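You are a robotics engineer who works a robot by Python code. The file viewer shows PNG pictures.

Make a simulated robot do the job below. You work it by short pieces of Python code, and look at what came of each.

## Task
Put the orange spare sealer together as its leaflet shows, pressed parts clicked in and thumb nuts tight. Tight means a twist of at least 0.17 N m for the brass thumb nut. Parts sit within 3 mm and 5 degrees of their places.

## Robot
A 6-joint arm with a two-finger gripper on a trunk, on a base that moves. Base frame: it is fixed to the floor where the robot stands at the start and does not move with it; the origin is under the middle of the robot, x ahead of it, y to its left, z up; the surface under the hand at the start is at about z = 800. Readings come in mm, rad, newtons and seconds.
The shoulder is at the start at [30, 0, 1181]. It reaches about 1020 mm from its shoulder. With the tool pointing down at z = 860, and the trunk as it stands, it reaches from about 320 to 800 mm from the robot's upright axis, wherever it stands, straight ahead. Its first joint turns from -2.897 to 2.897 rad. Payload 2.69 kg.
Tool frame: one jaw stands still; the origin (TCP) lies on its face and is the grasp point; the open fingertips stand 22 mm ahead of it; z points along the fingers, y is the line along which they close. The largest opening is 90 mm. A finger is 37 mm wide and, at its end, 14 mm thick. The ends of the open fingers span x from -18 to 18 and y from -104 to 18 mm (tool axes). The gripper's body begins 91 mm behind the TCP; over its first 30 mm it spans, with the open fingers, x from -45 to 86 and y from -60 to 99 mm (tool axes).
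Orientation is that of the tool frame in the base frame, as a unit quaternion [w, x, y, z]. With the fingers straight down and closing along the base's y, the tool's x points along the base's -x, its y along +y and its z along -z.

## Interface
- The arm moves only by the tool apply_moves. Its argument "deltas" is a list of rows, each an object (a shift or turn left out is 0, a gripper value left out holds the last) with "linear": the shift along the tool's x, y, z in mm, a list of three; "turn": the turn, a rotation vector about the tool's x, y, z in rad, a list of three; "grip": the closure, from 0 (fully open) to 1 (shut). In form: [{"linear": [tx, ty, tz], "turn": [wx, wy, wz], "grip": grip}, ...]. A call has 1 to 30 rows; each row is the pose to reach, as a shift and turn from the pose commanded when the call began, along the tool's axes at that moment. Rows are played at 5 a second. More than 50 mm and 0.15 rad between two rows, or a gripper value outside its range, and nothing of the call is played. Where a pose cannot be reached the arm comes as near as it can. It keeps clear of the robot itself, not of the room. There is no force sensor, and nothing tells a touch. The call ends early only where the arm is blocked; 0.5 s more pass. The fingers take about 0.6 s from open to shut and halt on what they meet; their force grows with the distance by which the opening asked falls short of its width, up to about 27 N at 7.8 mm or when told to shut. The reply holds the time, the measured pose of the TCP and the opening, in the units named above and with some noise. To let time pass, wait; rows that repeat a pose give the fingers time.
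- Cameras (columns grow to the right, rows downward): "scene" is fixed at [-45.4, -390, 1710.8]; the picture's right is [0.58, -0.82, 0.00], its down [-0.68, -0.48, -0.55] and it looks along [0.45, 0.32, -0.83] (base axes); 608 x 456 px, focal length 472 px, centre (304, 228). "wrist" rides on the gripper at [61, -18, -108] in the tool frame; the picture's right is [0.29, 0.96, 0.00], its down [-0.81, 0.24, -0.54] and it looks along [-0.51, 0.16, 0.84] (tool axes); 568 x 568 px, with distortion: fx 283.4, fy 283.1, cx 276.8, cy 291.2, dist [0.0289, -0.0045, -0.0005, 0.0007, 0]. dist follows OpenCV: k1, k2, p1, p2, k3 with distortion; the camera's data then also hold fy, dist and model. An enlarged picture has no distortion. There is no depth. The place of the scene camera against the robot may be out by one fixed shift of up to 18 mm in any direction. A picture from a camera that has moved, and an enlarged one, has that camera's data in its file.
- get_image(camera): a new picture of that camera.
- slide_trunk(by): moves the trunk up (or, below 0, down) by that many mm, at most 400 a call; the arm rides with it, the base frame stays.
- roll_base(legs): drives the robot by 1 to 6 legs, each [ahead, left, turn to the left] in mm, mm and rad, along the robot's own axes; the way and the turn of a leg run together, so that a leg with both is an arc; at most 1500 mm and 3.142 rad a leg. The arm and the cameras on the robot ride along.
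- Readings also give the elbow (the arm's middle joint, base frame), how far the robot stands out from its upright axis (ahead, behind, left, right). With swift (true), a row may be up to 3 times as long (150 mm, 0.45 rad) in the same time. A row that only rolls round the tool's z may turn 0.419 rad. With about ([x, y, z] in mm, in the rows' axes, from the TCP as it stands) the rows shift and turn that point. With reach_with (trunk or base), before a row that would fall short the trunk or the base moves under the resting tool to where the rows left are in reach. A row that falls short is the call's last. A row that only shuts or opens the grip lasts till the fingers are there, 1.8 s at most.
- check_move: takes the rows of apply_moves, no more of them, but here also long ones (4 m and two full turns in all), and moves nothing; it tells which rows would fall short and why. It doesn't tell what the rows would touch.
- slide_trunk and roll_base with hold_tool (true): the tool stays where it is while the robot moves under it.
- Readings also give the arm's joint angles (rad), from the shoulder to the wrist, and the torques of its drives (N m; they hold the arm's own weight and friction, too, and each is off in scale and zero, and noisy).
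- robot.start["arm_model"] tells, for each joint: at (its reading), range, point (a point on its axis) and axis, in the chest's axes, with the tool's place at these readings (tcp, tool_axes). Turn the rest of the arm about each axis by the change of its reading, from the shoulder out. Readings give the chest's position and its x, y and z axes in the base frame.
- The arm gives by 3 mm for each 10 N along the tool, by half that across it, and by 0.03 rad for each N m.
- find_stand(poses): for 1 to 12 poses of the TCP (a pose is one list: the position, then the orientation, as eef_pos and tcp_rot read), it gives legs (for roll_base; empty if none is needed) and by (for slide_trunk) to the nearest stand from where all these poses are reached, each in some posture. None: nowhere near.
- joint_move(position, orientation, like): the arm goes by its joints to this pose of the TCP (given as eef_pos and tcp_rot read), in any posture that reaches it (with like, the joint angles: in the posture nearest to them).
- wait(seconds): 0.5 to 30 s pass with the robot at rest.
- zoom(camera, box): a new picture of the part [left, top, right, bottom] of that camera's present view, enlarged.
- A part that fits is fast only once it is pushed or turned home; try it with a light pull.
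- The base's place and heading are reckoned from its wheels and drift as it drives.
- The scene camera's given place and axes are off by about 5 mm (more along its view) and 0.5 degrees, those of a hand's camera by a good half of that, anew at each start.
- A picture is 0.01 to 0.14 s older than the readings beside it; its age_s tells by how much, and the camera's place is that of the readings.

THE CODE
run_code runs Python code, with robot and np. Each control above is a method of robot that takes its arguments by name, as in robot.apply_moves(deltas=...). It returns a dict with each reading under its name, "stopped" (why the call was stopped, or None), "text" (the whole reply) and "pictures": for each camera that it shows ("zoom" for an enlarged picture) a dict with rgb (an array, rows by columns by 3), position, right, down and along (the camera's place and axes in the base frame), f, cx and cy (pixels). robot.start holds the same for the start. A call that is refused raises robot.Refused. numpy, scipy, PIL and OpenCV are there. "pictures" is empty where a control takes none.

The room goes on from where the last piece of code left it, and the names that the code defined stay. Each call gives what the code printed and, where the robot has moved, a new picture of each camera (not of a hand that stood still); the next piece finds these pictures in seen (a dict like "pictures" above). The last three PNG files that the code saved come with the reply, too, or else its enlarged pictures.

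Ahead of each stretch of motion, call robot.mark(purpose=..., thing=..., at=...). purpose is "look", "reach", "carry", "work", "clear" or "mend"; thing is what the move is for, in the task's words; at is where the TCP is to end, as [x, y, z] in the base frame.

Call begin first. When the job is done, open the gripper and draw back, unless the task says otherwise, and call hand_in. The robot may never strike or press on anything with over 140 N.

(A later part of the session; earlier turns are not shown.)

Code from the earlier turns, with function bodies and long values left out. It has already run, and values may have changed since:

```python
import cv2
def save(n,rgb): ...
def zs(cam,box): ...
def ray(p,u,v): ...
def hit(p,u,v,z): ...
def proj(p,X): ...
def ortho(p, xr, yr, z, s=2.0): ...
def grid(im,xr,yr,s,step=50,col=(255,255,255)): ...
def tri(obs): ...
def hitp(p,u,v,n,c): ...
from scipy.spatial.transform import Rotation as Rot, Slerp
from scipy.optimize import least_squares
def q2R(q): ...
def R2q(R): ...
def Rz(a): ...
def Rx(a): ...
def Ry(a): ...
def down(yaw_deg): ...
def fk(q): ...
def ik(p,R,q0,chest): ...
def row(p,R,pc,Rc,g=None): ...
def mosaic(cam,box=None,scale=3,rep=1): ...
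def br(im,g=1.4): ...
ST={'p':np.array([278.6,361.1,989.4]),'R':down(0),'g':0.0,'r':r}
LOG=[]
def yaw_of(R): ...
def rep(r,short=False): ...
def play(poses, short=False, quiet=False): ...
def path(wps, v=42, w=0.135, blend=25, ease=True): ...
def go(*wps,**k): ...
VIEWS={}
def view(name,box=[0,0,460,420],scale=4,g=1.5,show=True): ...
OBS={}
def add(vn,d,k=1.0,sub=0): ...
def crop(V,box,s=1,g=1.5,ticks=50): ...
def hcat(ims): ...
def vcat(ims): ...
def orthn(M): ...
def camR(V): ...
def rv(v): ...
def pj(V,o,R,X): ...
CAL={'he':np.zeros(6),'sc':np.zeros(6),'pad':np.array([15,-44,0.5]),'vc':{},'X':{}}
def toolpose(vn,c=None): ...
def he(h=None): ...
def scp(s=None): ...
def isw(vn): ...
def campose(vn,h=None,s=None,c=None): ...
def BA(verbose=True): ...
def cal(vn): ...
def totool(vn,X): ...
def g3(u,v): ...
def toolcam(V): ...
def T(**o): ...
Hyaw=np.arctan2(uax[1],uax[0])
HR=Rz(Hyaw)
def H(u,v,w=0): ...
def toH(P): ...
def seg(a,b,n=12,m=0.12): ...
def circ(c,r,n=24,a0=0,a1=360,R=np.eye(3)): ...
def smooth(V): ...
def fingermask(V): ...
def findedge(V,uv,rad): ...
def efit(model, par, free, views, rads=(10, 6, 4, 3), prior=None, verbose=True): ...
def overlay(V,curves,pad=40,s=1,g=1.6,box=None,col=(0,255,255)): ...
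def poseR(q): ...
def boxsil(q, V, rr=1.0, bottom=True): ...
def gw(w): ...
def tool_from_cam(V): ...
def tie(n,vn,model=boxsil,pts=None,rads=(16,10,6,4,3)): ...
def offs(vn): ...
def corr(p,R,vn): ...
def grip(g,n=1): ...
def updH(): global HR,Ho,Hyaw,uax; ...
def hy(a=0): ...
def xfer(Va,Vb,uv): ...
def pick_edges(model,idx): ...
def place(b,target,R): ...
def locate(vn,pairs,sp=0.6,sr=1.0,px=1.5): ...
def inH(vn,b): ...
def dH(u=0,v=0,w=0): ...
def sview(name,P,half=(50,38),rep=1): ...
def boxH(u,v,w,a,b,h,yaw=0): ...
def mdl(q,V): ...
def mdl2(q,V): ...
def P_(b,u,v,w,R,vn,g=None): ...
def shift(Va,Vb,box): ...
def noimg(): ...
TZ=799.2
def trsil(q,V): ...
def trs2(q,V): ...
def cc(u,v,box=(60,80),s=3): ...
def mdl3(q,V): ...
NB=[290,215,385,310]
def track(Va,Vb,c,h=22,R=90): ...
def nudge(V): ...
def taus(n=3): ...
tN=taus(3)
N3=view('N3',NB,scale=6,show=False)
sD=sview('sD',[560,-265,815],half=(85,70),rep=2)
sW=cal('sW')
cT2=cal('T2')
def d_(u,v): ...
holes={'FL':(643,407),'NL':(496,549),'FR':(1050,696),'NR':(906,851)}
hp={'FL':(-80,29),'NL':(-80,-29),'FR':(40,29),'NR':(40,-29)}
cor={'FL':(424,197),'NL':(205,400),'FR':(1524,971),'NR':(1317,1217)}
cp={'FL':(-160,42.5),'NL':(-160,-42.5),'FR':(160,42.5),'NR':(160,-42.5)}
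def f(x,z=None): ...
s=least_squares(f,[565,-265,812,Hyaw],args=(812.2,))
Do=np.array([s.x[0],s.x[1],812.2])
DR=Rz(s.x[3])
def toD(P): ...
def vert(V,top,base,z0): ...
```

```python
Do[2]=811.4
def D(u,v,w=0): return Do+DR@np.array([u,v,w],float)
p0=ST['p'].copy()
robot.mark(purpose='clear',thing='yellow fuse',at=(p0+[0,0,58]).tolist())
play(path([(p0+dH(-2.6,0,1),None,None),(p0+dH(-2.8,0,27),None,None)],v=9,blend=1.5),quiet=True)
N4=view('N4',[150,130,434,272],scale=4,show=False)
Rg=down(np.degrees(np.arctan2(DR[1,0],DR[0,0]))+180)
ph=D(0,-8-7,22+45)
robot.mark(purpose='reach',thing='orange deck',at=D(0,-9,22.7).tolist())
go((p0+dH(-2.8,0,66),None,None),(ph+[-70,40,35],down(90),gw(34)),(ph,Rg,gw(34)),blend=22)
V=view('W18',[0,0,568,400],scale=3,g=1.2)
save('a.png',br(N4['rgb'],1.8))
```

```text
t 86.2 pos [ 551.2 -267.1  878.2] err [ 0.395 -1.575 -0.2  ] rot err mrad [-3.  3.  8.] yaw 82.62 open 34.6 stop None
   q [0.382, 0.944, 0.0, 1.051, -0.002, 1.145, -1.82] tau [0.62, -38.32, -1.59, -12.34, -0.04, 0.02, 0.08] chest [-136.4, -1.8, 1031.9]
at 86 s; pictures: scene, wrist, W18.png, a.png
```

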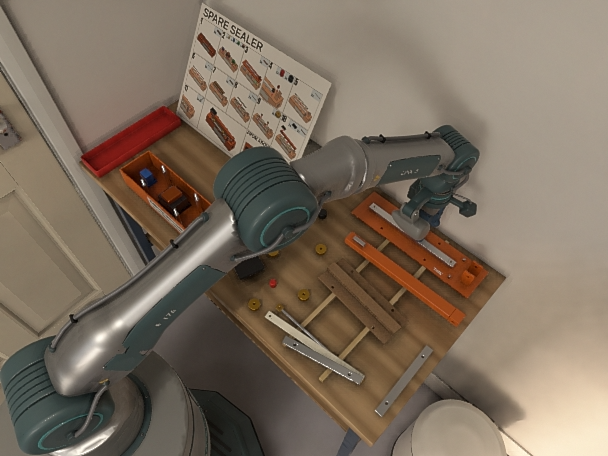

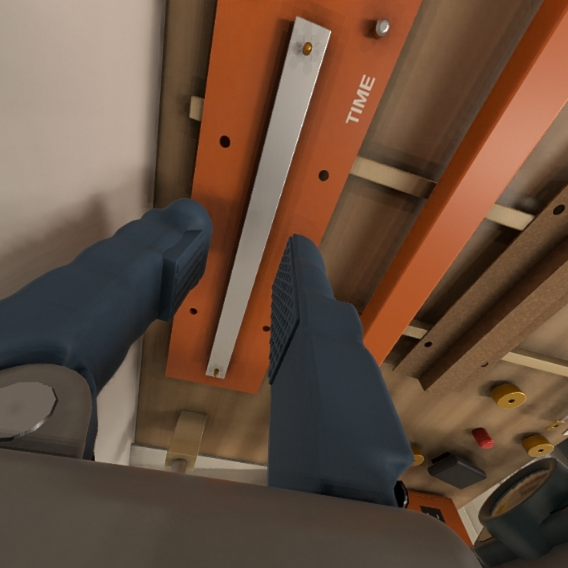

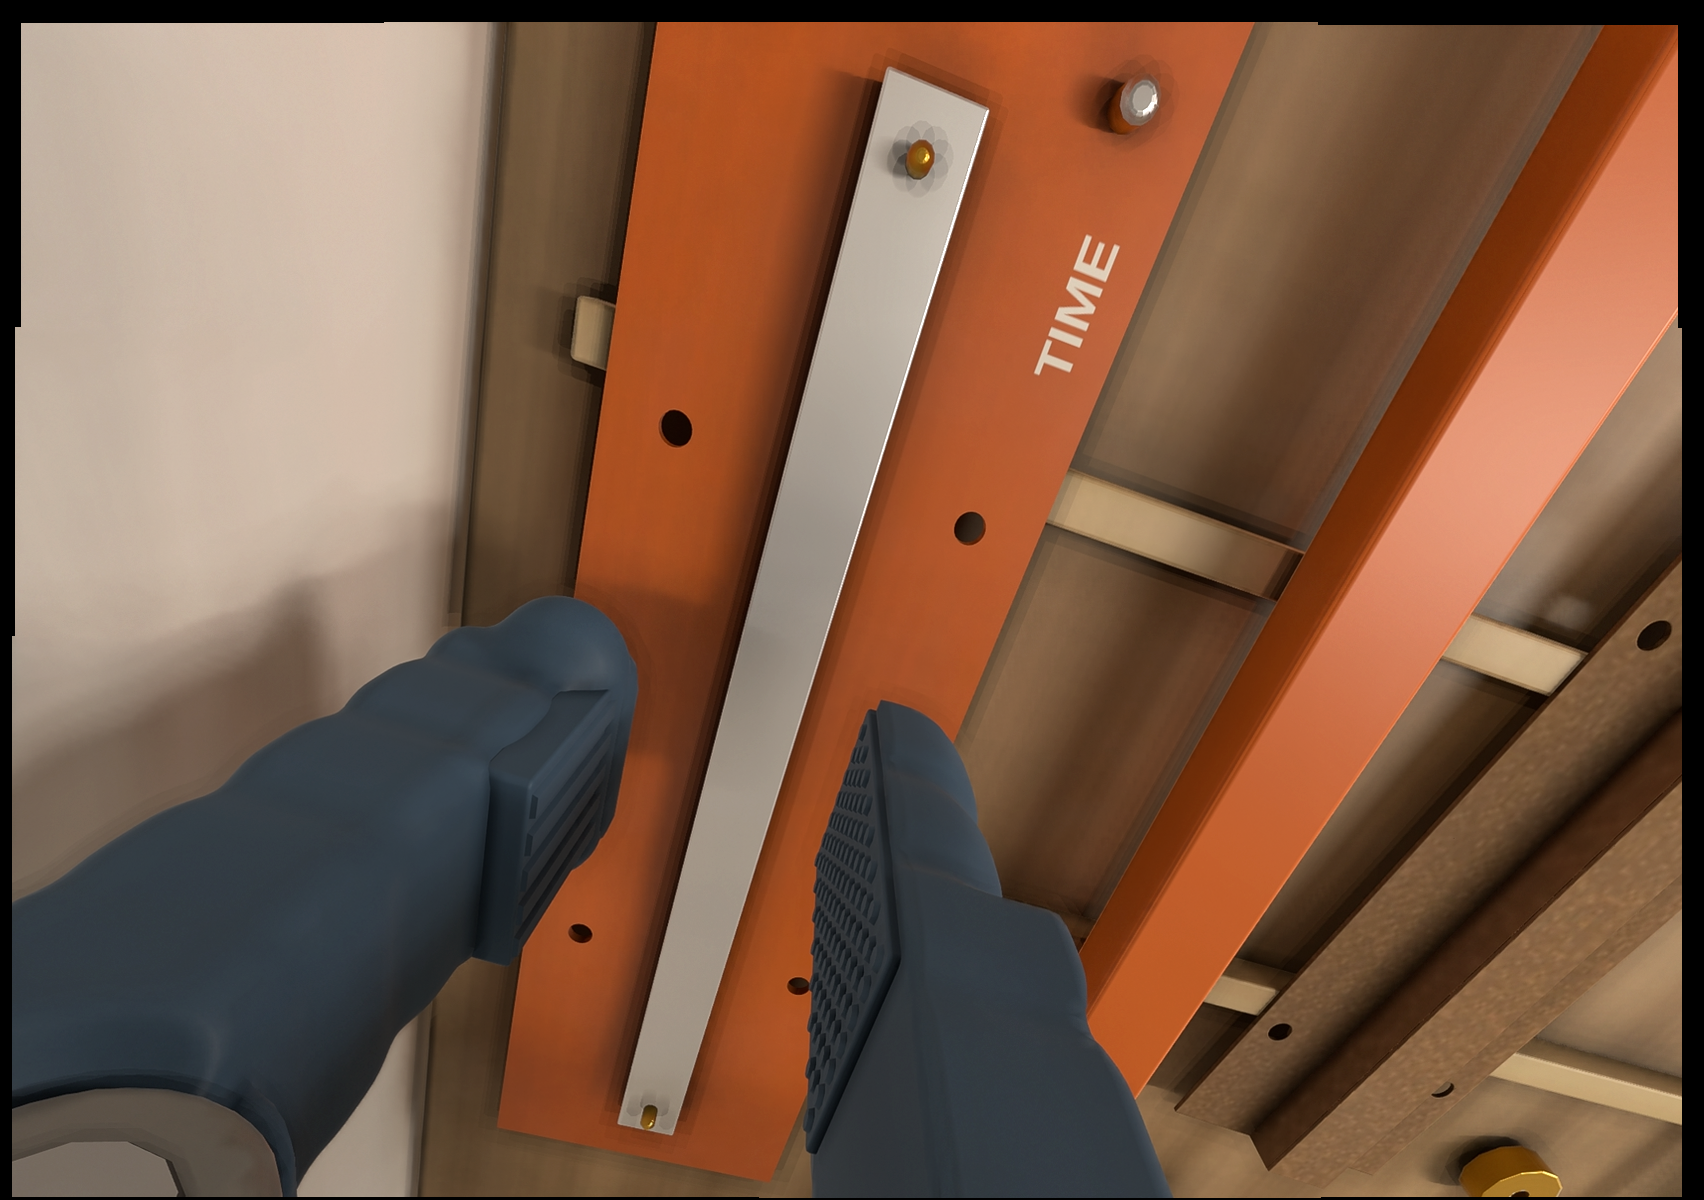

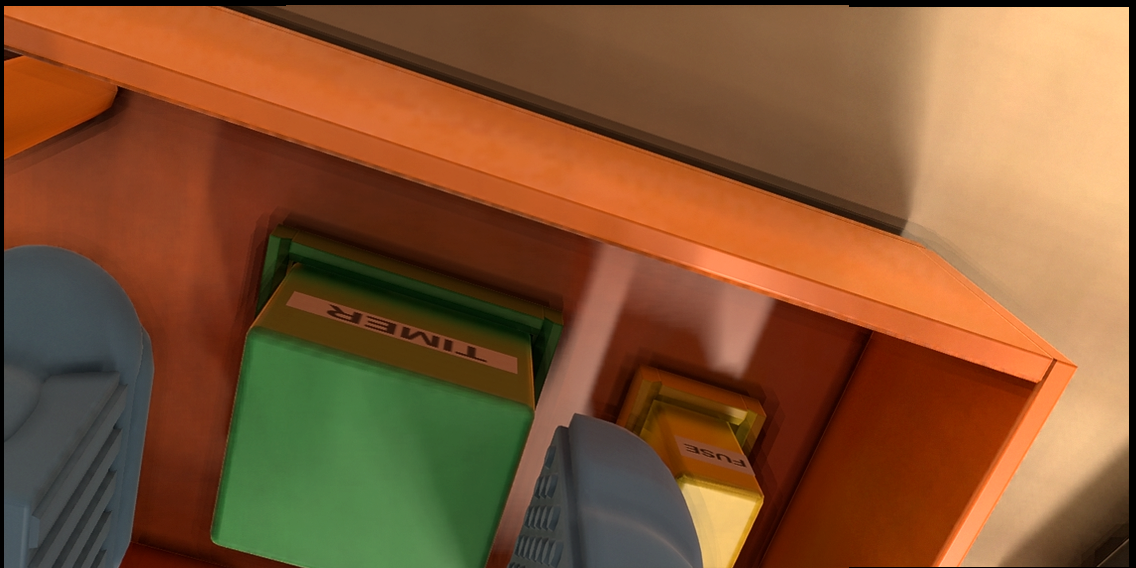

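```python
def blob(V,uv,r):
    # centre of a dark round hole, by a fit of its rim
    im=smooth(V);c=np.array(uv,float)
    for it in range(3):
        a=np.linspace(0,2*np.pi,48,endpoint=False);s=np.arange(0.45*r,1.6*r,0.25)
        P=c+np.stack([np.cos(a),np.sin(a)],1)[:,None]*s[None,:,None]
        pr=cv2.remap(im,P[...,0].astype(np.float32),P[...,1].astype(np.float32),cv2.INTER_LINEAR)
        g=np.linalg.norm(pr[:,4:]-pr[:,:-4],axis=-1);i=g.argmax(1)+2;pts=P[np.arange(48),i]
        e=cv2.fitEllipse(pts.astype(np.float32));c=np.array(e[0])
    return c,np.array(e[1])
W18=VIEWS['W18']
for n,uv,r_ in [('FR',(676,428),17),('NR',(970,528),16),('FL',(580,933),10),('NL',(798,986),10)]:
    c,e=blob(W18,uv,r_);c2,e2=blob(sD,d_(*holes[n]),7.5);print(n,c,e,c2-d_(*holes[n]),e2)
    add('W18',{'d'+n:c if n!='NL' else uv});add('sD',{'d'+n:c2})
add('W18',{'aFR':(887,66),'aNR':(990,109),'aFL':(617,1124),'aNL':(673,1135),'cFL':(498,1127),'cNL':(770,1182),'kpN':(1142,99),'bpR':(921,152)})
add('sD',{k_:d_(*v) for k_,v in {'aFR':(1213,877),'aNR':(1173,922),'aFL':(416,306),'aNL':(377,346),'cFL':(424,197),'cNL':(205,400),'kpN':(1148,1009),'bpR':(1166,859)}.items()})
BA(False);updH();print(CAL['he'],CAL['sc'],CAL['vc']['W18'])
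hs=np.array([CAL['X']['d'+n] for n in ['FL','NL','FR','NR']]);ud=(hs[2]+hs[3]-hs[0]-hs[1]);ud[2]=0;print(np.linalg.norm(ud)/2);DR=Rz(np.arctan2(ud[1],ud[0]));Do=hs.mean(0)+20*DR[:,0];print(Do,np.degrees(np.arctan2(ud[1],ud[0])))
for n in ['dFL','dNL','dFR','dNR','aFR','aNR','aFL','aNL','cFL','cNL','kpN','bpR']: print(n,toD(CAL['X'][n]))
c18=cal('W18');print('table edge',toD(hit(c18,478,300,TZ)),toD(hit(c18,425,1100,TZ)))
def hm(q,V): return [circ(D(u,v,0),q['r']) for u,v in [(40,29),(40,-29)]]
efit(hm,{'r':3.2},['r'],[c18],rads=(5,3))
locate('N4',[(H(125.1,14.6,17),(639,382)),(H(144.7,14.6,17),(767,413)),(CAL['X']['rimFR'],(1077,365))]);cn=cal('N4')
save('a.png',overlay(cn,boxsil(boxH(134.9,0,10.2,13,22,30),cn)+boxsil(boxH(89.9,0,10.2,35.8,29.9,35.8),cn),s=1.6,g=1.8))
```

```text
FR [676.223 427.618] [28.723 36.553] [0.004 0.121] [12.571 15.775]
NR [969.642 528.031] [30.364 33.535] [0.159 0.057] [13.317 16.552]
FL [579.881 933.065] [17.849 23.39 ] [0.164 0.135] [11.786 14.866]
NL [797.957 985.534] [16.904 21.372] [0.291 0.285] [12.489 15.138]
212.0101939565256 809.3359393534319 809.3020812136452
[315.699 230.086 798.819] -97.82864659020674
[ 1.6   -1.705 -2.441  3.675  0.28  -2.126] [-2.138  7.988 12.573 -8.776 -2.771  5.346] [-0.351  0.281 -0.267 -0.05   0.035  0.1  ]
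120.12351329424216
[ 565.367 -268.481  813.614] -97.84808860628415
dFL [-80.076  29.009  -0.108]
dNL [-80.047 -29.009   0.104]
dFR [40.098 28.957 -0.013]
dNR [ 40.026 -28.957   0.017]
aFR [95.973  8.175  9.195]
aNR [96.048 -7.874  9.181]
aFL [-136.189    7.855    9.611]
aNL [-135.472   -8.262    9.917]
cFL [-159.621   41.99     0.16 ]
cNL [-159.851  -43.124   -0.447]
kpN [104.197 -29.138   7.156]
bpR [87.245  0.343 16.434]
table edge [ 48.056  70.184 -14.414] [-172.133   68.256  -14.414]
{'r': 2.93} n 48 med px 0.46
view corr [ 0.552 -0.339 -0.283 -0.046 -0.256 -0.241] res px [ 3.2 -5.4 -2.6  0.9  0.1  1. ]
at 86 s; pictures: a.png
```

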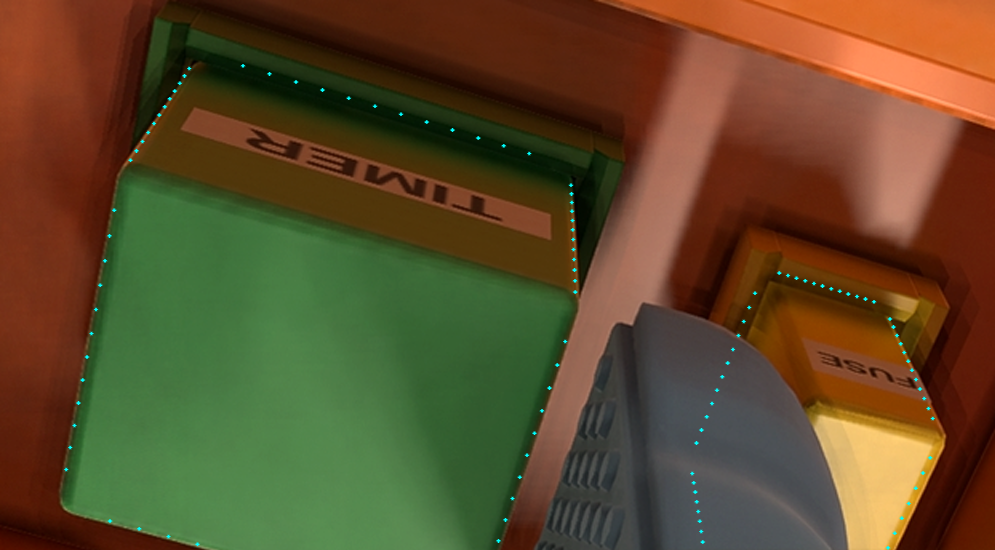

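```python
Rg=down(np.degrees(np.arctan2(DR[1,0],DR[0,0]))+180)
pg,Rg_=corr(D(0,-8.7,22.2),Rg,'W18')
ps=path([(pg+Rg[:,1]*2+[0,0,12],Rg_,gw(27)),(pg,Rg_,gw(24))],v=20,blend=5)
play(ps,short=False)
grip(1.0)
V=view('W19',[130,60,430,440],scale=3,g=1.2)
```

```text
t 88.4 pos [ 556.8 -267.8  837.8] err [ 0.099 -0.967  2.276] rot err mrad [-0.  2.  2.] yaw 81.97 open 24.0 stop None
   q [0.382, 1.009, 0.0, 1.037, 0.0, 1.093, -1.812] tau [0.88, -35.87, -1.28, -9.48, 0.03, 0.02, 0.03] chest [-136.6, -1.7, 1031.9]
t 89.0 pos [ 556.6 -267.4  837.8] err [-0.101 -0.567  2.276] rot err mrad [-0.  2.  2.] yaw 81.97 open 0.0 stop None
at 89 s; pictures: scene, wrist, W19.png
```

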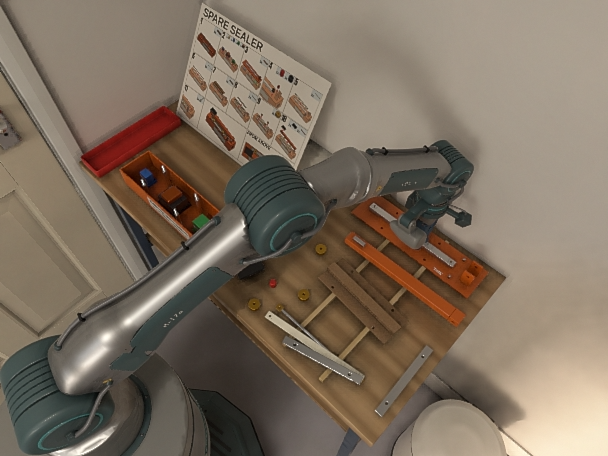

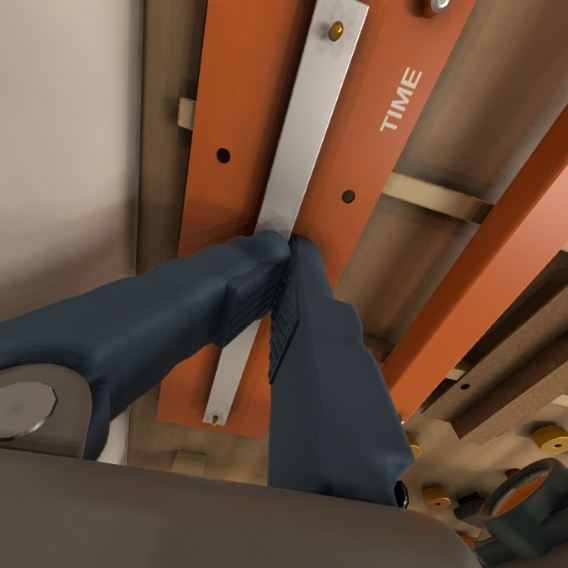

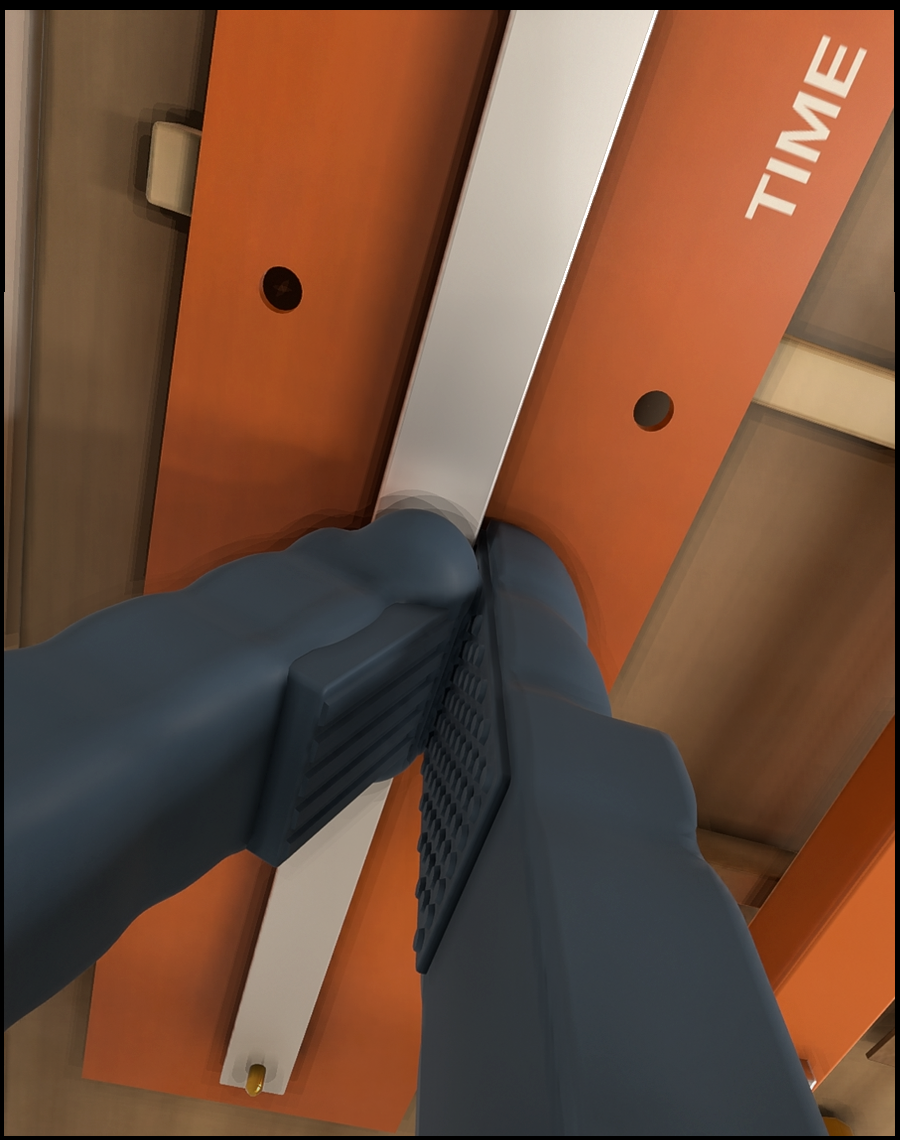

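```python
t19=toolcam(VIEWS['W19'])
ob=[blob(t19,(282,289),20)[0],blob(t19,(654,411),20)[0],(83,1077),(398,1133)]
md=np.array([[40,29,0],[40,-29,0],[-160,42.5,0],[-160,-42.5,0]],float)
def f(x): return (proj(t19,(md*[1,-1,-1])@Rz(x[3]).T+x[:3])-ob).ravel()
s=least_squares(f,[0,-8,22,0]);print('deck origin in tool',s.x,s.fun.round(1))
dyaw=np.degrees(np.arctan2(DR[1,0],DR[0,0]))
Rg=down(dyaw+90)
robot.mark(purpose='mend',thing='orange deck: grip it by its hinge ear',at=D(122,-17,25).tolist())
p0=ST['p'].copy()
go((p0+DR@[0,-3,25],None,gw(8)),(D(45,-32,22+58),down(dyaw+150),gw(25)),(D(119,-19,22+56),Rg,gw(40)),blend=14,w=0.145)
V=view('W20',[100,80,568,400],scale=3,g=1.3)
```

```text
deck origin in tool [ 0.698 -8.46  23.682 -0.003] [-0.1  1.1  0.6 -1.3  0.2  0.8 -1.1 -0.7]
t 92.1 pos [ 531.4 -385.   891.2] err [ 1.104 -1.228 -0.414] rot err mrad [ 4. -0.  3.] yaw -7.68 open 40.1 stop None
   q [0.543, 1.058, 0.0, 0.787, 0.003, 1.293, -0.405] tau [0.35, -40.57, -1.25, -12.68, -0.05, -0.13, 0.03] chest [-136.6, -1.6, 1030.9]
at 92 s; pictures: scene, wrist, W20.png
```

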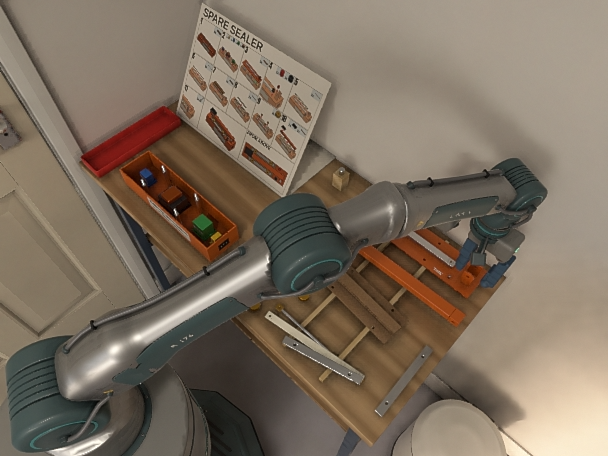

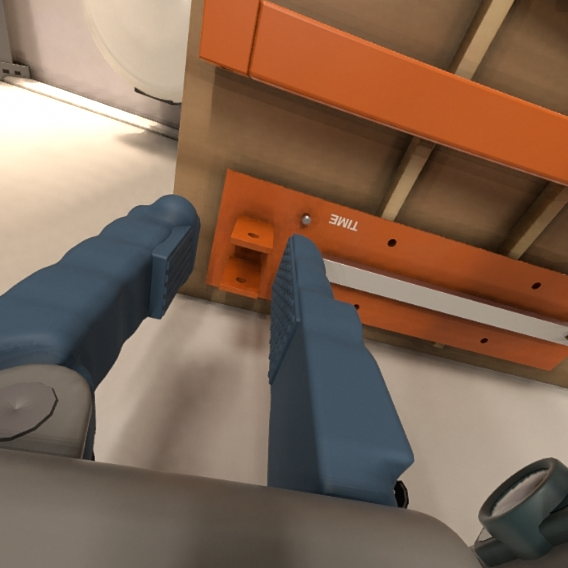

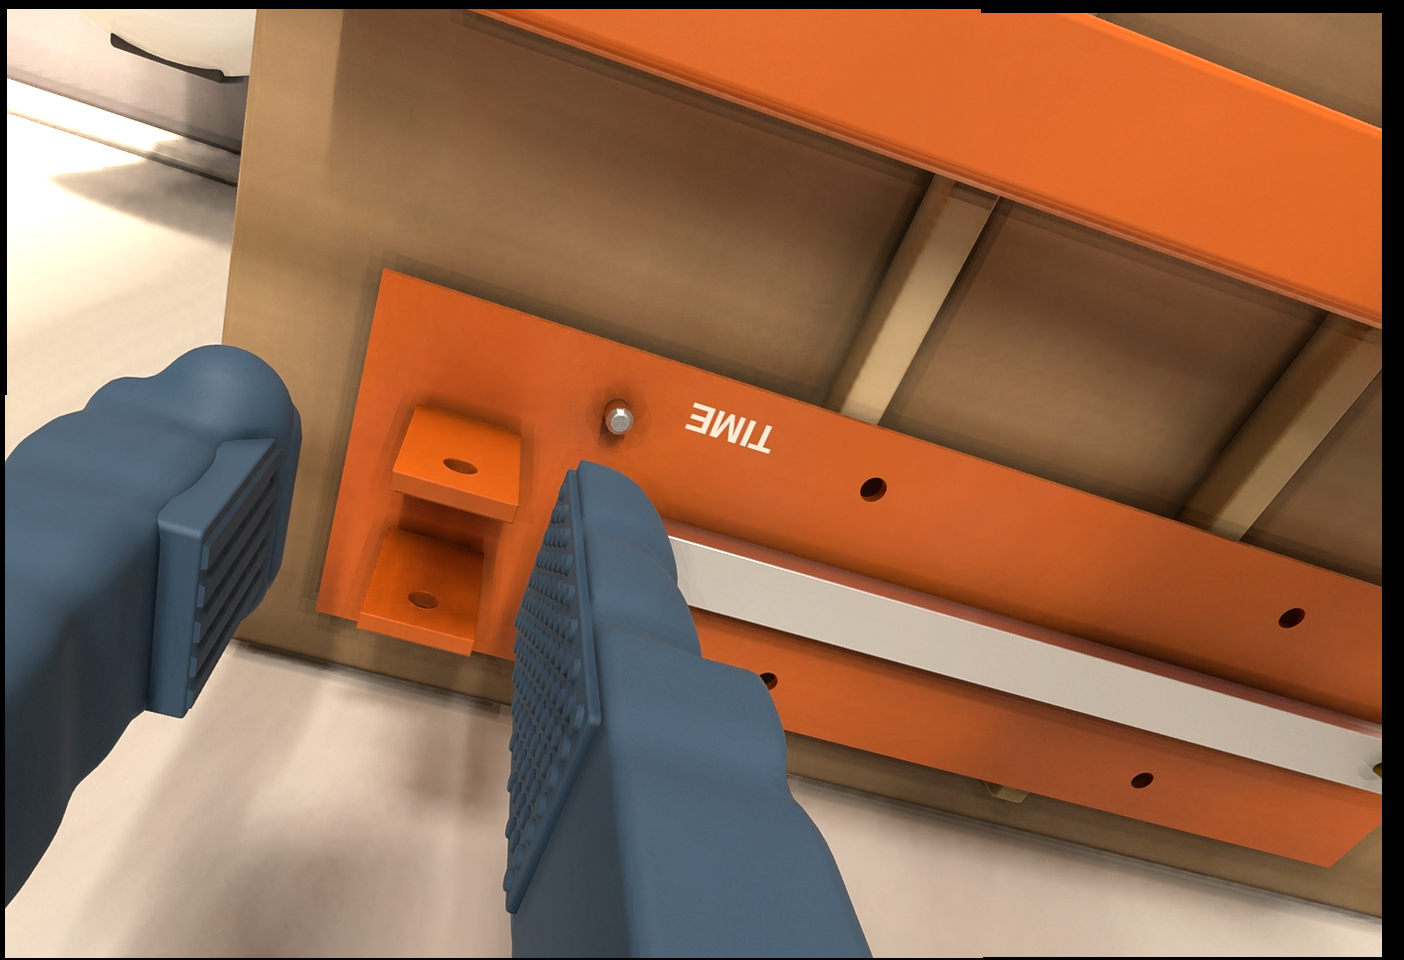

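```python
W20=VIEWS['W20']
add('W20',{'dNR':blob(W20,(873,489),12)[0],'dNL':blob(W20,(1291,617),11)[0],'dFL':blob(W20,(1142,780),9)[0],'kpN':(620,419),'cNR':(384,268),'cFR':(316,611),'cFL':(1330,868),
 'eNoR':(393,472),'eNoL':(518,505),'eNiL':(514,521),'eNiR':(391,489),'eFiR':(359,613),'eFiL':(474,641),'eFoL':(471,655),'eFoR':(357,627),'eNh':(460,466),'eFh':(423,600),'eNbR':(415,406),'eNbL':(522,433)})
add('sD',{k_:d_(*v) for k_,v in {'cNR':(1317,1217),'cFR':(1524,971),'eNoL':(1299,953),'eNoR':(1389,1026),'eNiL':(1305,946),'eNiR':(1395,1018),'eFiL':(1375,862),'eFiR':(1467,930),'eFoL':(1381,855),'eFoR':(1473,922),'eNh':(1323,1016),'eFh':(1402,923),'eNbL':(1241,1043),'eNbR':(1335,1108)}.items()})
BA(False);updH();print(CAL['he'],CAL['vc']['W20'])
hs=np.array([CAL['X']['d'+n] for n in ['FL','NL','FR','NR']]);ud=(hs[2]+hs[3]-hs[0]-hs[1]);ud[2]=0;DR=Rz(np.arctan2(ud[1],ud[0]));Do=hs.mean(0)+20*DR[:,0];dyaw=np.degrees(np.arctan2(ud[1],ud[0]));print(Do,dyaw)
for n in CAL['X']:
    if n[0]=='e' or n[:2] in('cN','cF','kp','dF','dN'): print(n,toD(CAL['X'][n]).round(1))
```

```text
211.98396859091872 809.4463684667168 809.308765977919
[315.72  230.072 798.878] -97.82592898876902
[ 1.615 -1.634 -2.461  4.182  0.072 -2.224] [ 0.058 -0.081 -0.218 -0.313  0.131  0.164]
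[ 565.262 -268.46   813.775] -97.82760440593121
dFR [40.  29.  -0.2]
dNR [ 40.  -29.   -0.2]
dFL [-80.   29.    0.2]
dNL [-80.  -29.    0.2]
cFL [-159.2   41.9    1. ]
cNL [-159.8  -43.1   -0.3]
kpN [104.2 -29.3   6.7]
cNR [159.7 -43.5   2.1]
cFR [159.9  41.8   1. ]
eNoR [147.2 -17.   39.1]
eNoL [124.4 -21.8  49.3]
eNiL [123.9 -17.2  46.1]
eNiR [147.  -12.   35.6]
eFiR [147.2  12.   43.4]
eFiL [125.2   3.2  56.8]
eFoL [124.1  11.9  48.3]
eFoR [147.1  16.9  40.9]
eNh [135.3 -17.4  28.1]
eFh [135.3  13.5  29.8]
eNbR [147.6 -16.9  -0. ]
eNbL [123.3 -18.4   1.2]
at 92 s; pictures: none, as the robot has not moved
```

```python
EARS={n:OBS.pop(n) for n in list(OBS) if n[0]=='e'}
for n in EARS: CAL['X'].pop(n)
for n in ['cNR','cFR']: OBS.pop(n);CAL['X'].pop(n)
def earpt(n,x):
    u0,u1,vo,vi,h,hh=x;s=-1 if n[1]=='N' else 1
    if n[2]=='h': return [(u0+u1)/2,-vo if s<0 else vi,hh]
    return [u0 if n[3]=='L' else u1,s*(vi if n[2]=='i' else vo),0 if n[2]=='b' else h]
s=least_squares(lambda x:np.concatenate([proj(cal(v),D(*earpt(n,x)))-uv for n in EARS for v,uv in EARS[n].items()]),[123,147,18.5,14.5,40,30],loss='soft_l1');print(s.x,np.abs(s.fun).mean());EAR=s.x
print([toD(hit(cal('W20'),*uv,Do[2])) for uv in [(384,268),(316,611)]])
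c=robot.check_move(deltas=[row(D(122,-17,27),Rg,ST['p'],ST['R']),row(D(122,-17,130),Rg,ST['p'],ST['R'])]);print(c['text'])
```

```text
[123.278 147.197  17.47   14.29   40.024  28.353] 0.9796192557726388
[array([160.035, -43.058,   0.   ]), array([160.055,  42.522,   0.   ])]
every row is in reach
at 92 s; pictures: scene, wrist
```

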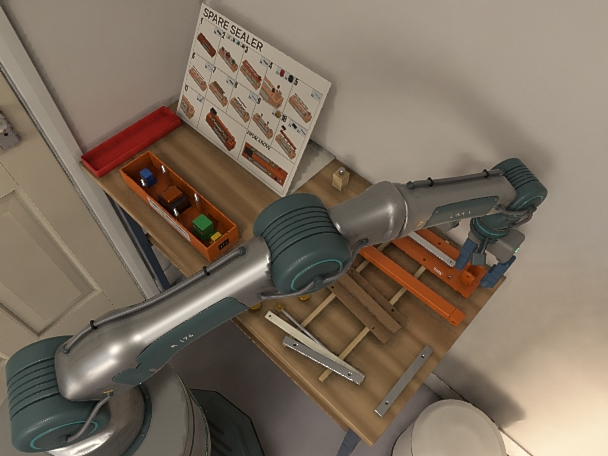

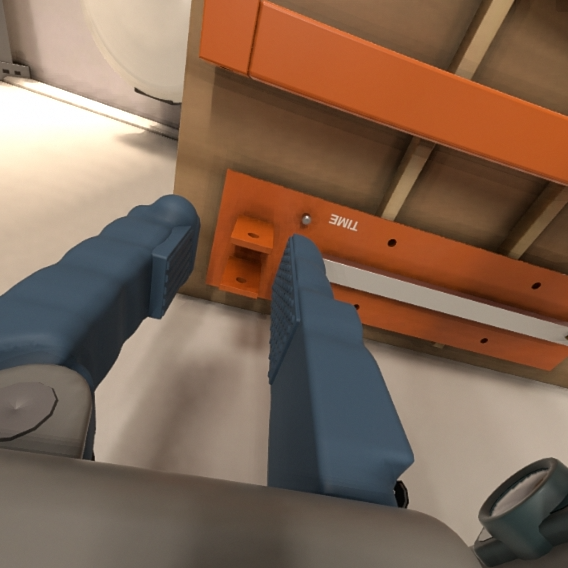

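```python
TIP=23.6
Rg=down(dyaw+90)
pg,Rg_=corr(D(122.5,-8.3,TIP+3),Rg,'W20')
ps=path([(pg+Rg[:,1]*2.5+[0,0,42],Rg_,gw(38)),(pg+Rg[:,1]*1.5+[0,0,6],Rg_,gw(35)),(pg,Rg_,gw(33))],v=20,blend=4)
play(ps+[(pg,Rg_,1.0)])
assert 21<ST['r']['opening']<25
Va=view('W21',[200,130,568,400],scale=3,show=False)
robot.mark(purpose='carry',thing='orange deck',at=H(122.5,-8.3,63+TIP+3).tolist())
go((ST['p']+[0,0,22],None,None),v=9)
Vb=view('W22',[200,130,568,400],scale=3,show=False)
save('a.png',vcat([br(Va['rgb'],1.3),br(Vb['rgb'],1.3)]))
```

```text
t 94.0 pos [ 539.3 -388.2  840.6] err [ 0.051 -0.204 -0.622] rot err mrad [ 3. -1.  1.] yaw -7.80 open 23.7 stop None
   q [0.539, 1.145, 0.0, 0.747, 0.0, 1.246, -0.401] tau [0.44, -41.92, -1.53, -12.4, 0.07, -0.16, 0.11] chest [-136.6, -1.7, 1030.9]
t 96.1 pos [ 539.1 -387.6  861.3] err [-0.149  0.396 -1.922] rot err mrad [1. 1. 1.] yaw -7.80 open 23.1 stop None
   q [0.539, 1.119, 0.0, 0.74, -0.002, 1.278, -0.401] tau [1.08, -43.58, -1.33, -14.67, 0.47, 0.05, 0.03] chest [-136.3, -1.7, 1030.8]
at 96 s; pictures: scene, wrist, a.png
```

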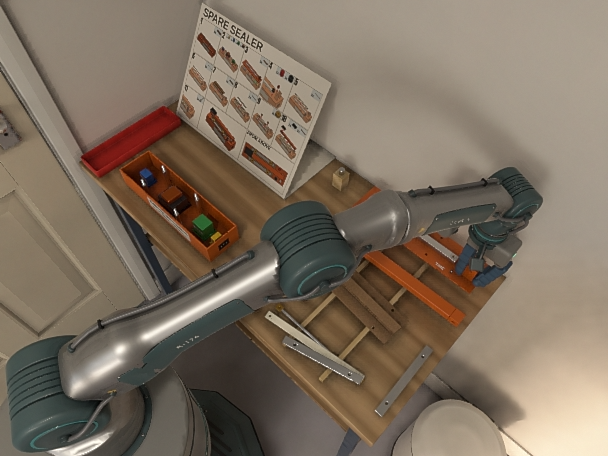

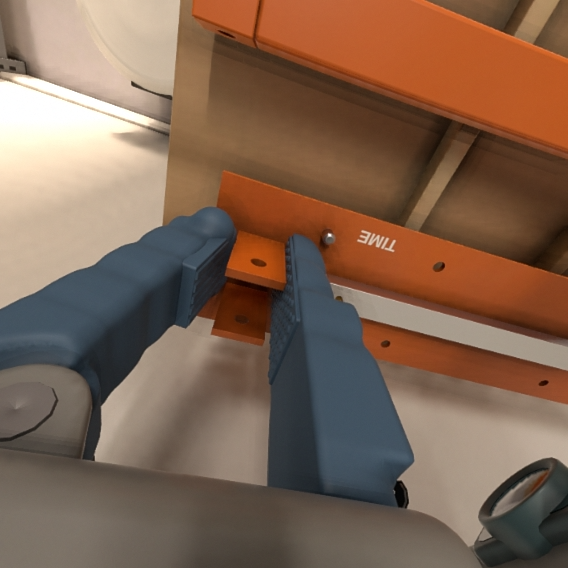

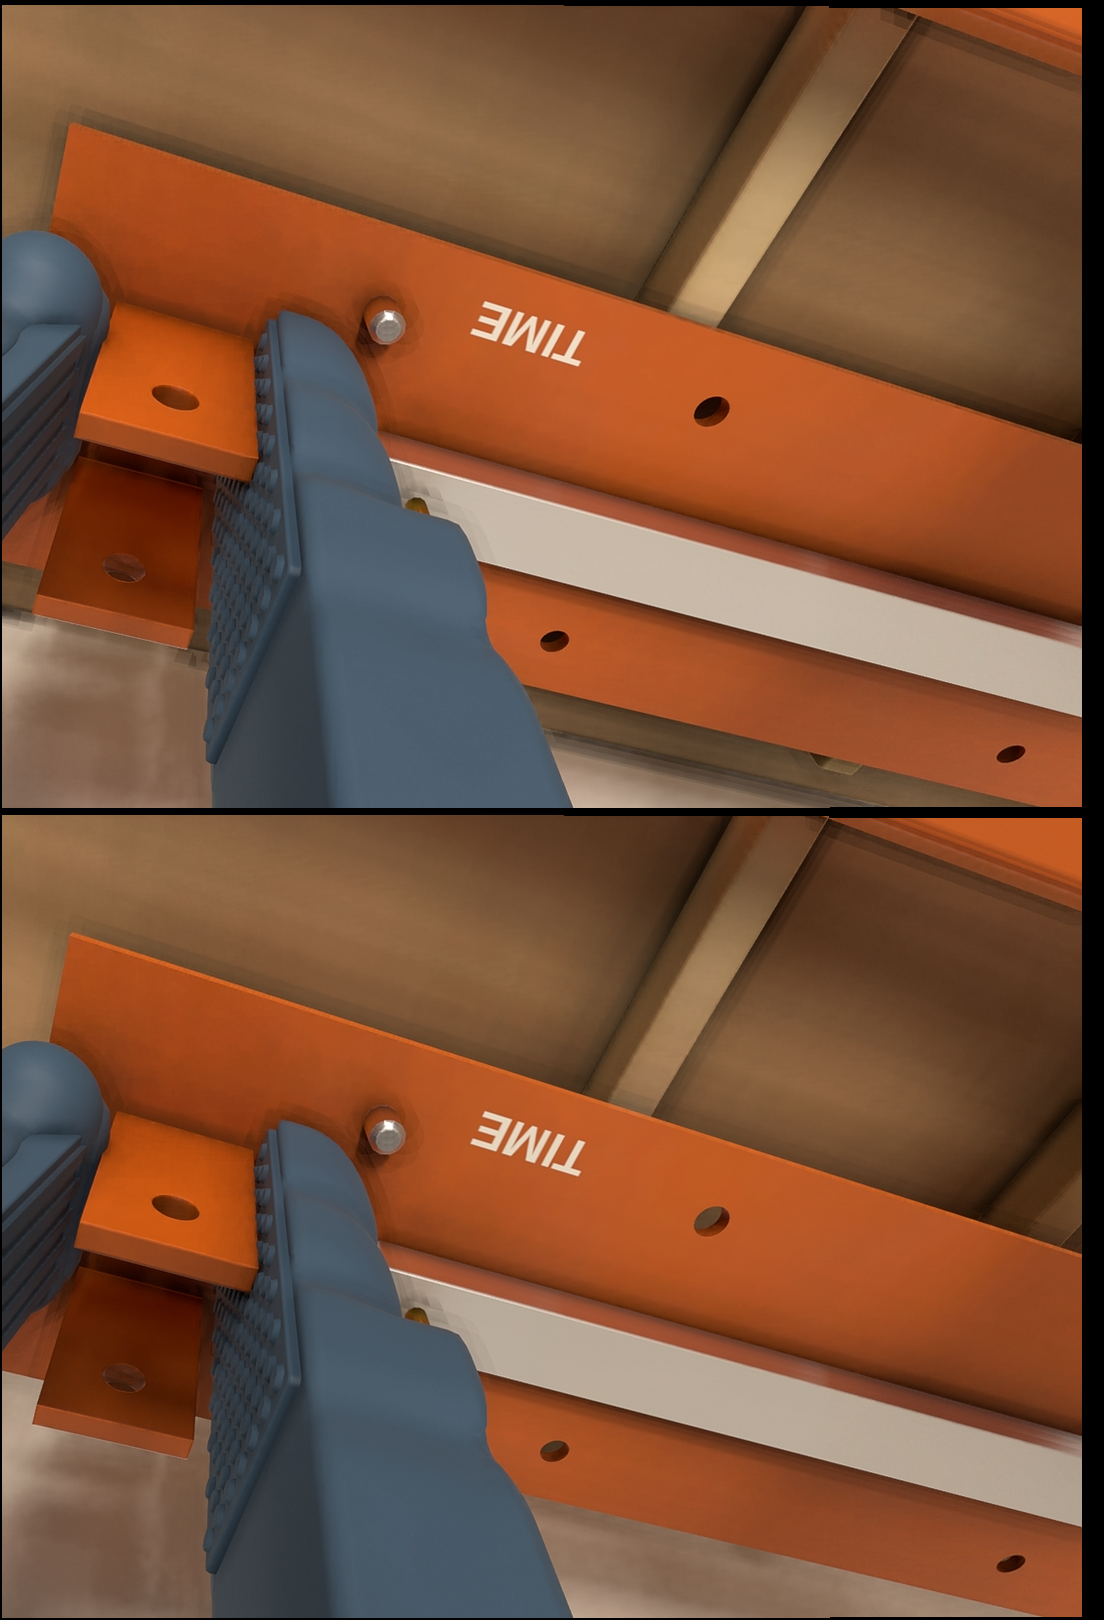

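```python
def pose6(x): return x[:3],Rz(x[5])@Ry(x[4])@Rx(x[3])
tv=toolcam(VIEWS['W22'])
DM={'NR':[40,-29,0],'FR':[40,29,0],'FL':[-80,29,0]}
RB=np.array([[0,-1,0],[-1,0,0],[0,0,-1.]]).T   # deck axes in tool at yaw hy(0)
def deck_in_tool(tv,guess=None):
    x0=np.array([-8.3,122.5,TIP+3,0,0,0]) if guess is None else guess
    def tr(x,P): o,R=pose6(x);return np.array(P,float)@(R@RB).T+o
    def mdl(q,V):
        x=np.array([q[k_] for k_ in 'abcdef']);u0,u1,vo,vi,h,hh=EAR
        return [tr(x,c) for c in [circ([40,-29,0],2.97),circ([40,29,0],2.97),circ([-80,29,0],2.97),seg([-60,-8,9.5],[80,-8,9.5],40),seg([-70,8,9.5],[60,8,9.5],40),seg([160,-42.5,0],[160,-22,0]),seg([-90,42.5,0],[30,42.5,0],30),seg([u0,vo,h],[u1,vo,h]),seg([u1,vo,h],[u1,vi,12]),seg([u0,-vo,h],[u1,-vo,h])]]
    q=efit(mdl,dict(zip('abcdef',x0)),list('abcdef'),[tv],rads=(10,6,4,3),verbose=False)
    x=np.array([q[k_] for k_ in 'abcdef']);print('deck in tool',x[:3],1000*x[3:]);return x,mdl(q,tv)
xd,cs=deck_in_tool(tv)
bD=xd[:3];RD_=pose6(xd)[1]@RB
Rp=HR@RD_.T
pp=place(bD,H(0,20,90),Rp)
go((ST['p']+dH(0,-15,35),None,None),(H(520,130,128),Rp,None),(pp+dH(30,15,10),Rp,None),(pp,Rp,None),v=34,blend=45)
V=view('W23',[200,60,568,400],scale=4,show=False)
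tv=toolcam(V);xd,cs=deck_in_tool(tv,xd)
save('a.png',overlay(tv,cs,box=[0,0,1472,1360],g=1.3))
```

```text
deck in tool [ -8.901 122.898  26.362] [-2.152  3.676  0.078]
t 101.5 pos [309.3 104.7 916.3] err [-0.602 -2.175  0.829] rot err mrad [ 2. -1.  2.] yaw -7.68 open 23.1 stop None
   q [-0.246, 0.283, 0.0, 2.133, -0.002, 0.717, 0.384] tau [0.73, -22.42, -1.96, -11.45, 0.2, -0.2, 0.09] chest [-137.5, 1.1, 1030.7]
deck in tool [ -8.89  122.863  26.444] [-0.732  2.773  0.524]
at 102 s; pictures: scene, wrist, a.png
```

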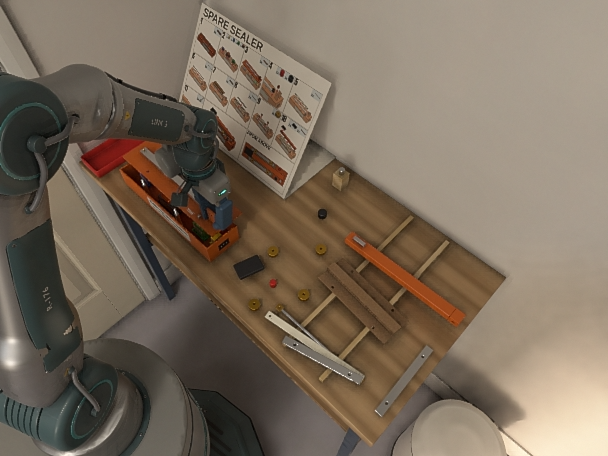

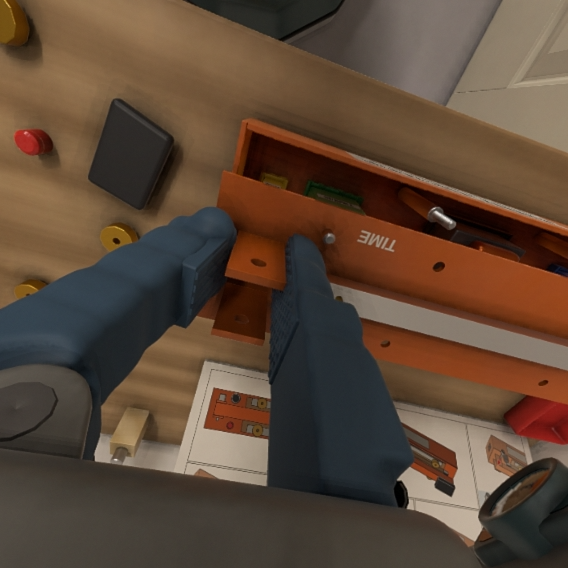

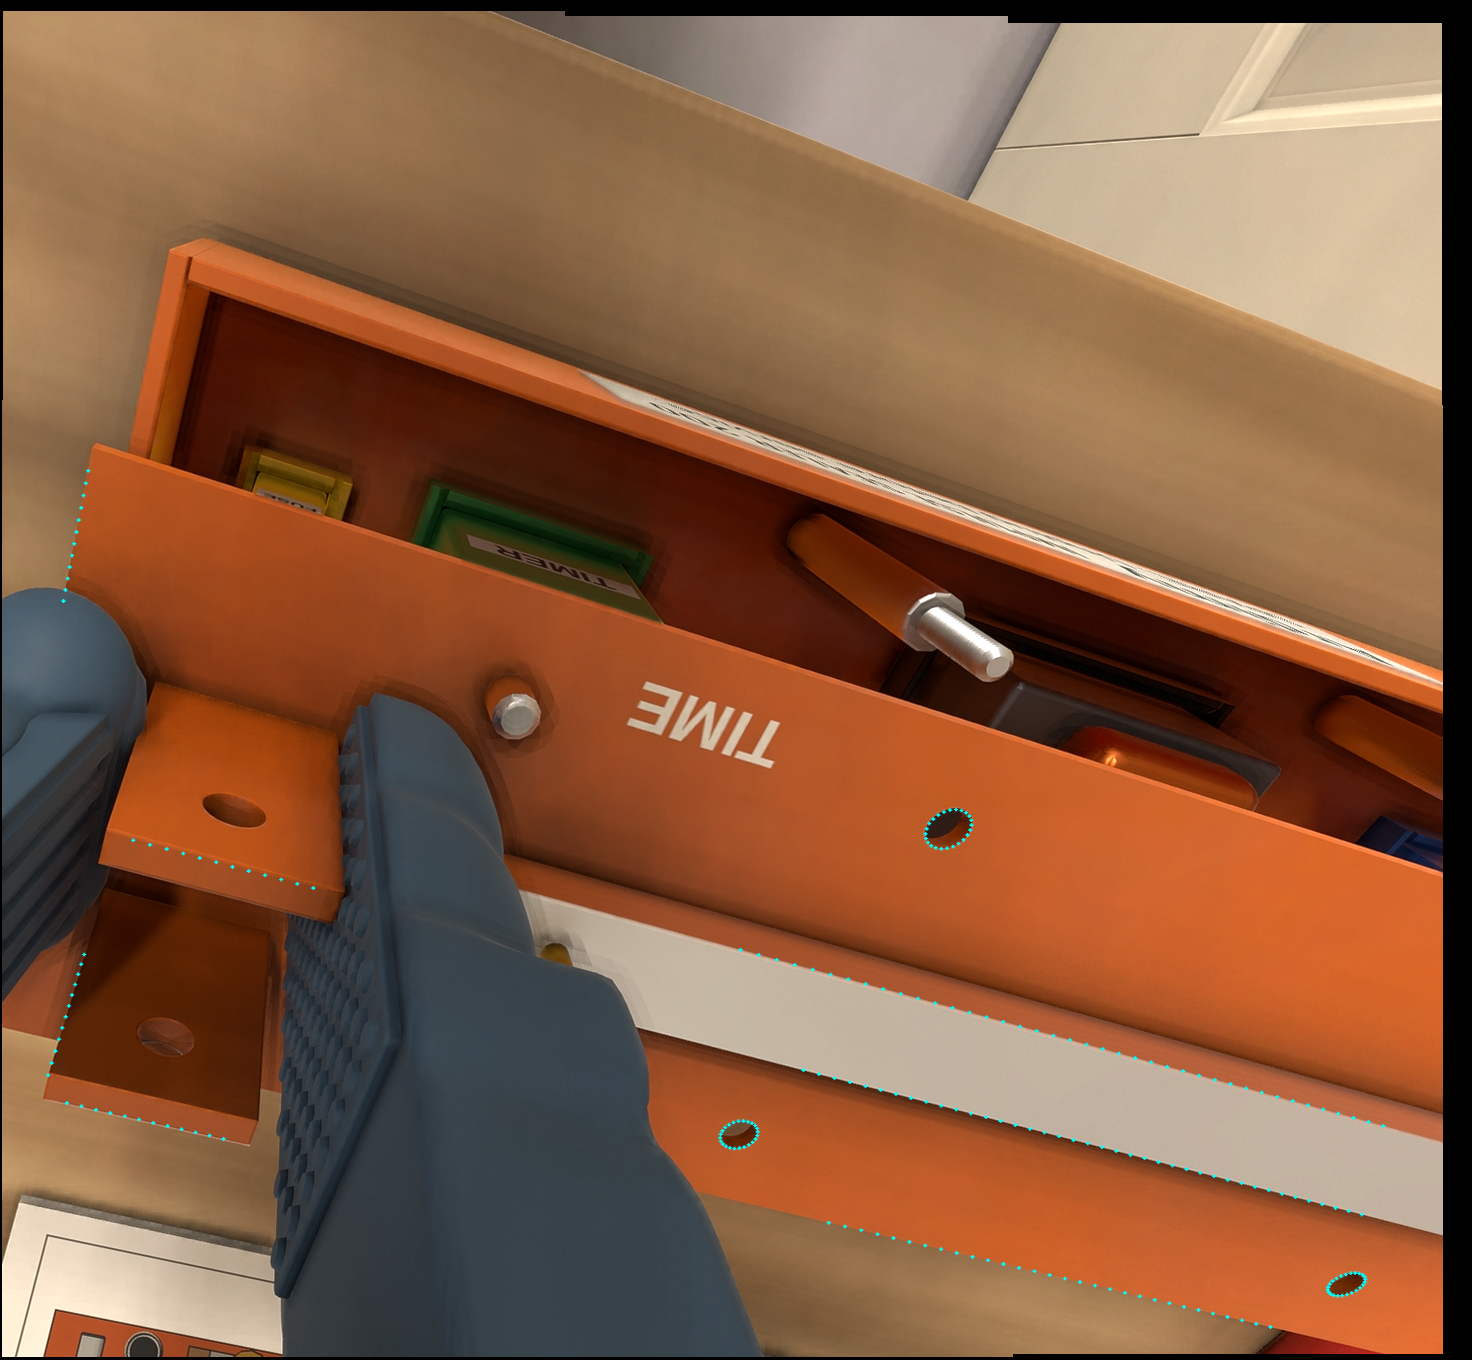

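```python
def elocate(vn,curves,pts=(),rads=(12,6,4,3),sp=0.7,sr=1.2,px=1.0,we=0.35):
    V=VIEWS[vn];smooth(V);fingermask(V);c=CAL['vc'].get(vn,np.zeros(6)).copy()
    Xs=np.array([a for a,b in pts]).reshape(-1,3);uv=np.array([b for a,b in pts],float).reshape(-1,2)
    for rad in rads:
        o,R=campose(vn,c=c);tg=[findedge(V,pj(V,o,R,cv),rad) for cv in curves]
        def f(c):
            o,R=campose(vn,c=c)
            return np.concatenate([((pj(V,o,R,cv)-t)*n).sum(1)[ok]*we for cv,(t,n,ok) in zip(curves,tg)]+[((pj(V,o,R,Xs)-uv)/px).ravel(),c[:3]/sp,c[3:]/sr])
        s=least_squares(f,c,loss='soft_l1',f_scale=1.0);c=s.x
    CAL['vc'][vn]=c;o,R=campose(vn)
    print('view corr',c,'edges px',[round(float(np.median(((pj(V,o,R,cv)-t)*n).sum(1)[ok])),1) if ok.any() else None for cv,(t,n,ok) in zip(curves,tg)],'pts',(pj(V,o,R,Xs)-uv).round(1).tolist())
def Hs(a,b,n=20): return seg(H(*a),H(*b),n,0.02)
for n in ['sNR','sFR','sNL','sFL','rimFR','rimFL','rimNL','leafc']: print(n,toH(CAL['X'][n]))
elocate('W23',[Hs((150,-39.5,60.3),(-20,-39.5,60.3),40),Hs((159.9,-41,60.3),(159.9,-5,60.3))],[(H(40,-29,79),(996,666)),(CAL['X']['leafc'],(21,1195))])
def pose_inH(vn,o,Rloc):
    p,R=toolpose(vn);return toH(p+R@o),1000*Rot.from_matrix(HR.T@R@Rloc).as_rotvec()
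bD=xd[:3];RD_=pose6(xd)[1]@RB
print('deck',*pose_inH('W23',bD,RD_))
sA=sview('sA',H(0,0,80),half=(72,66),rep=1)
p,R=toolpose('W23');Pd=p+R@bD;Rd=R@RD_
cs=[np.array([[40,-29,0],[-80,-29,0],[-80,29,0],[40,29,0],[-160,-42.5,0],[160,-42.5,0],[160,42.5,0],[-160,42.5,0]])@Rd.T+Pd,np.array([H(40,-29,79),H(-80,-29,79),H(-160,-42.5,60.3),H(160,-42.5,60.3)])]
save('a.png',overlay(sA,cs,s=1.5,g=1.5))
```

```text
sNR [ 40.054 -29.036  78.959]
sFR [39.945 29.188 79.12 ]
sNL [-79.958 -28.799  79.16 ]
sFL [-80.237  28.932  78.297]
rimFR [159.838  42.512  60.552]
rimFL [-160.002   42.308   60.031]
rimNL [-159.964  -42.384   60.213]
leafc [153.473 195.144   4.65 ]
view corr [-0.242  0.861 -0.068 -0.649 -6.212 -2.055] edges px [-0.1, -0.6] pts [[-0.6, -0.2], [-2.3, 3.8]]
deck [ 0.998 19.486 91.763] [ 7.954  2.268 -0.742]
at 102 s; pictures: a.png
```

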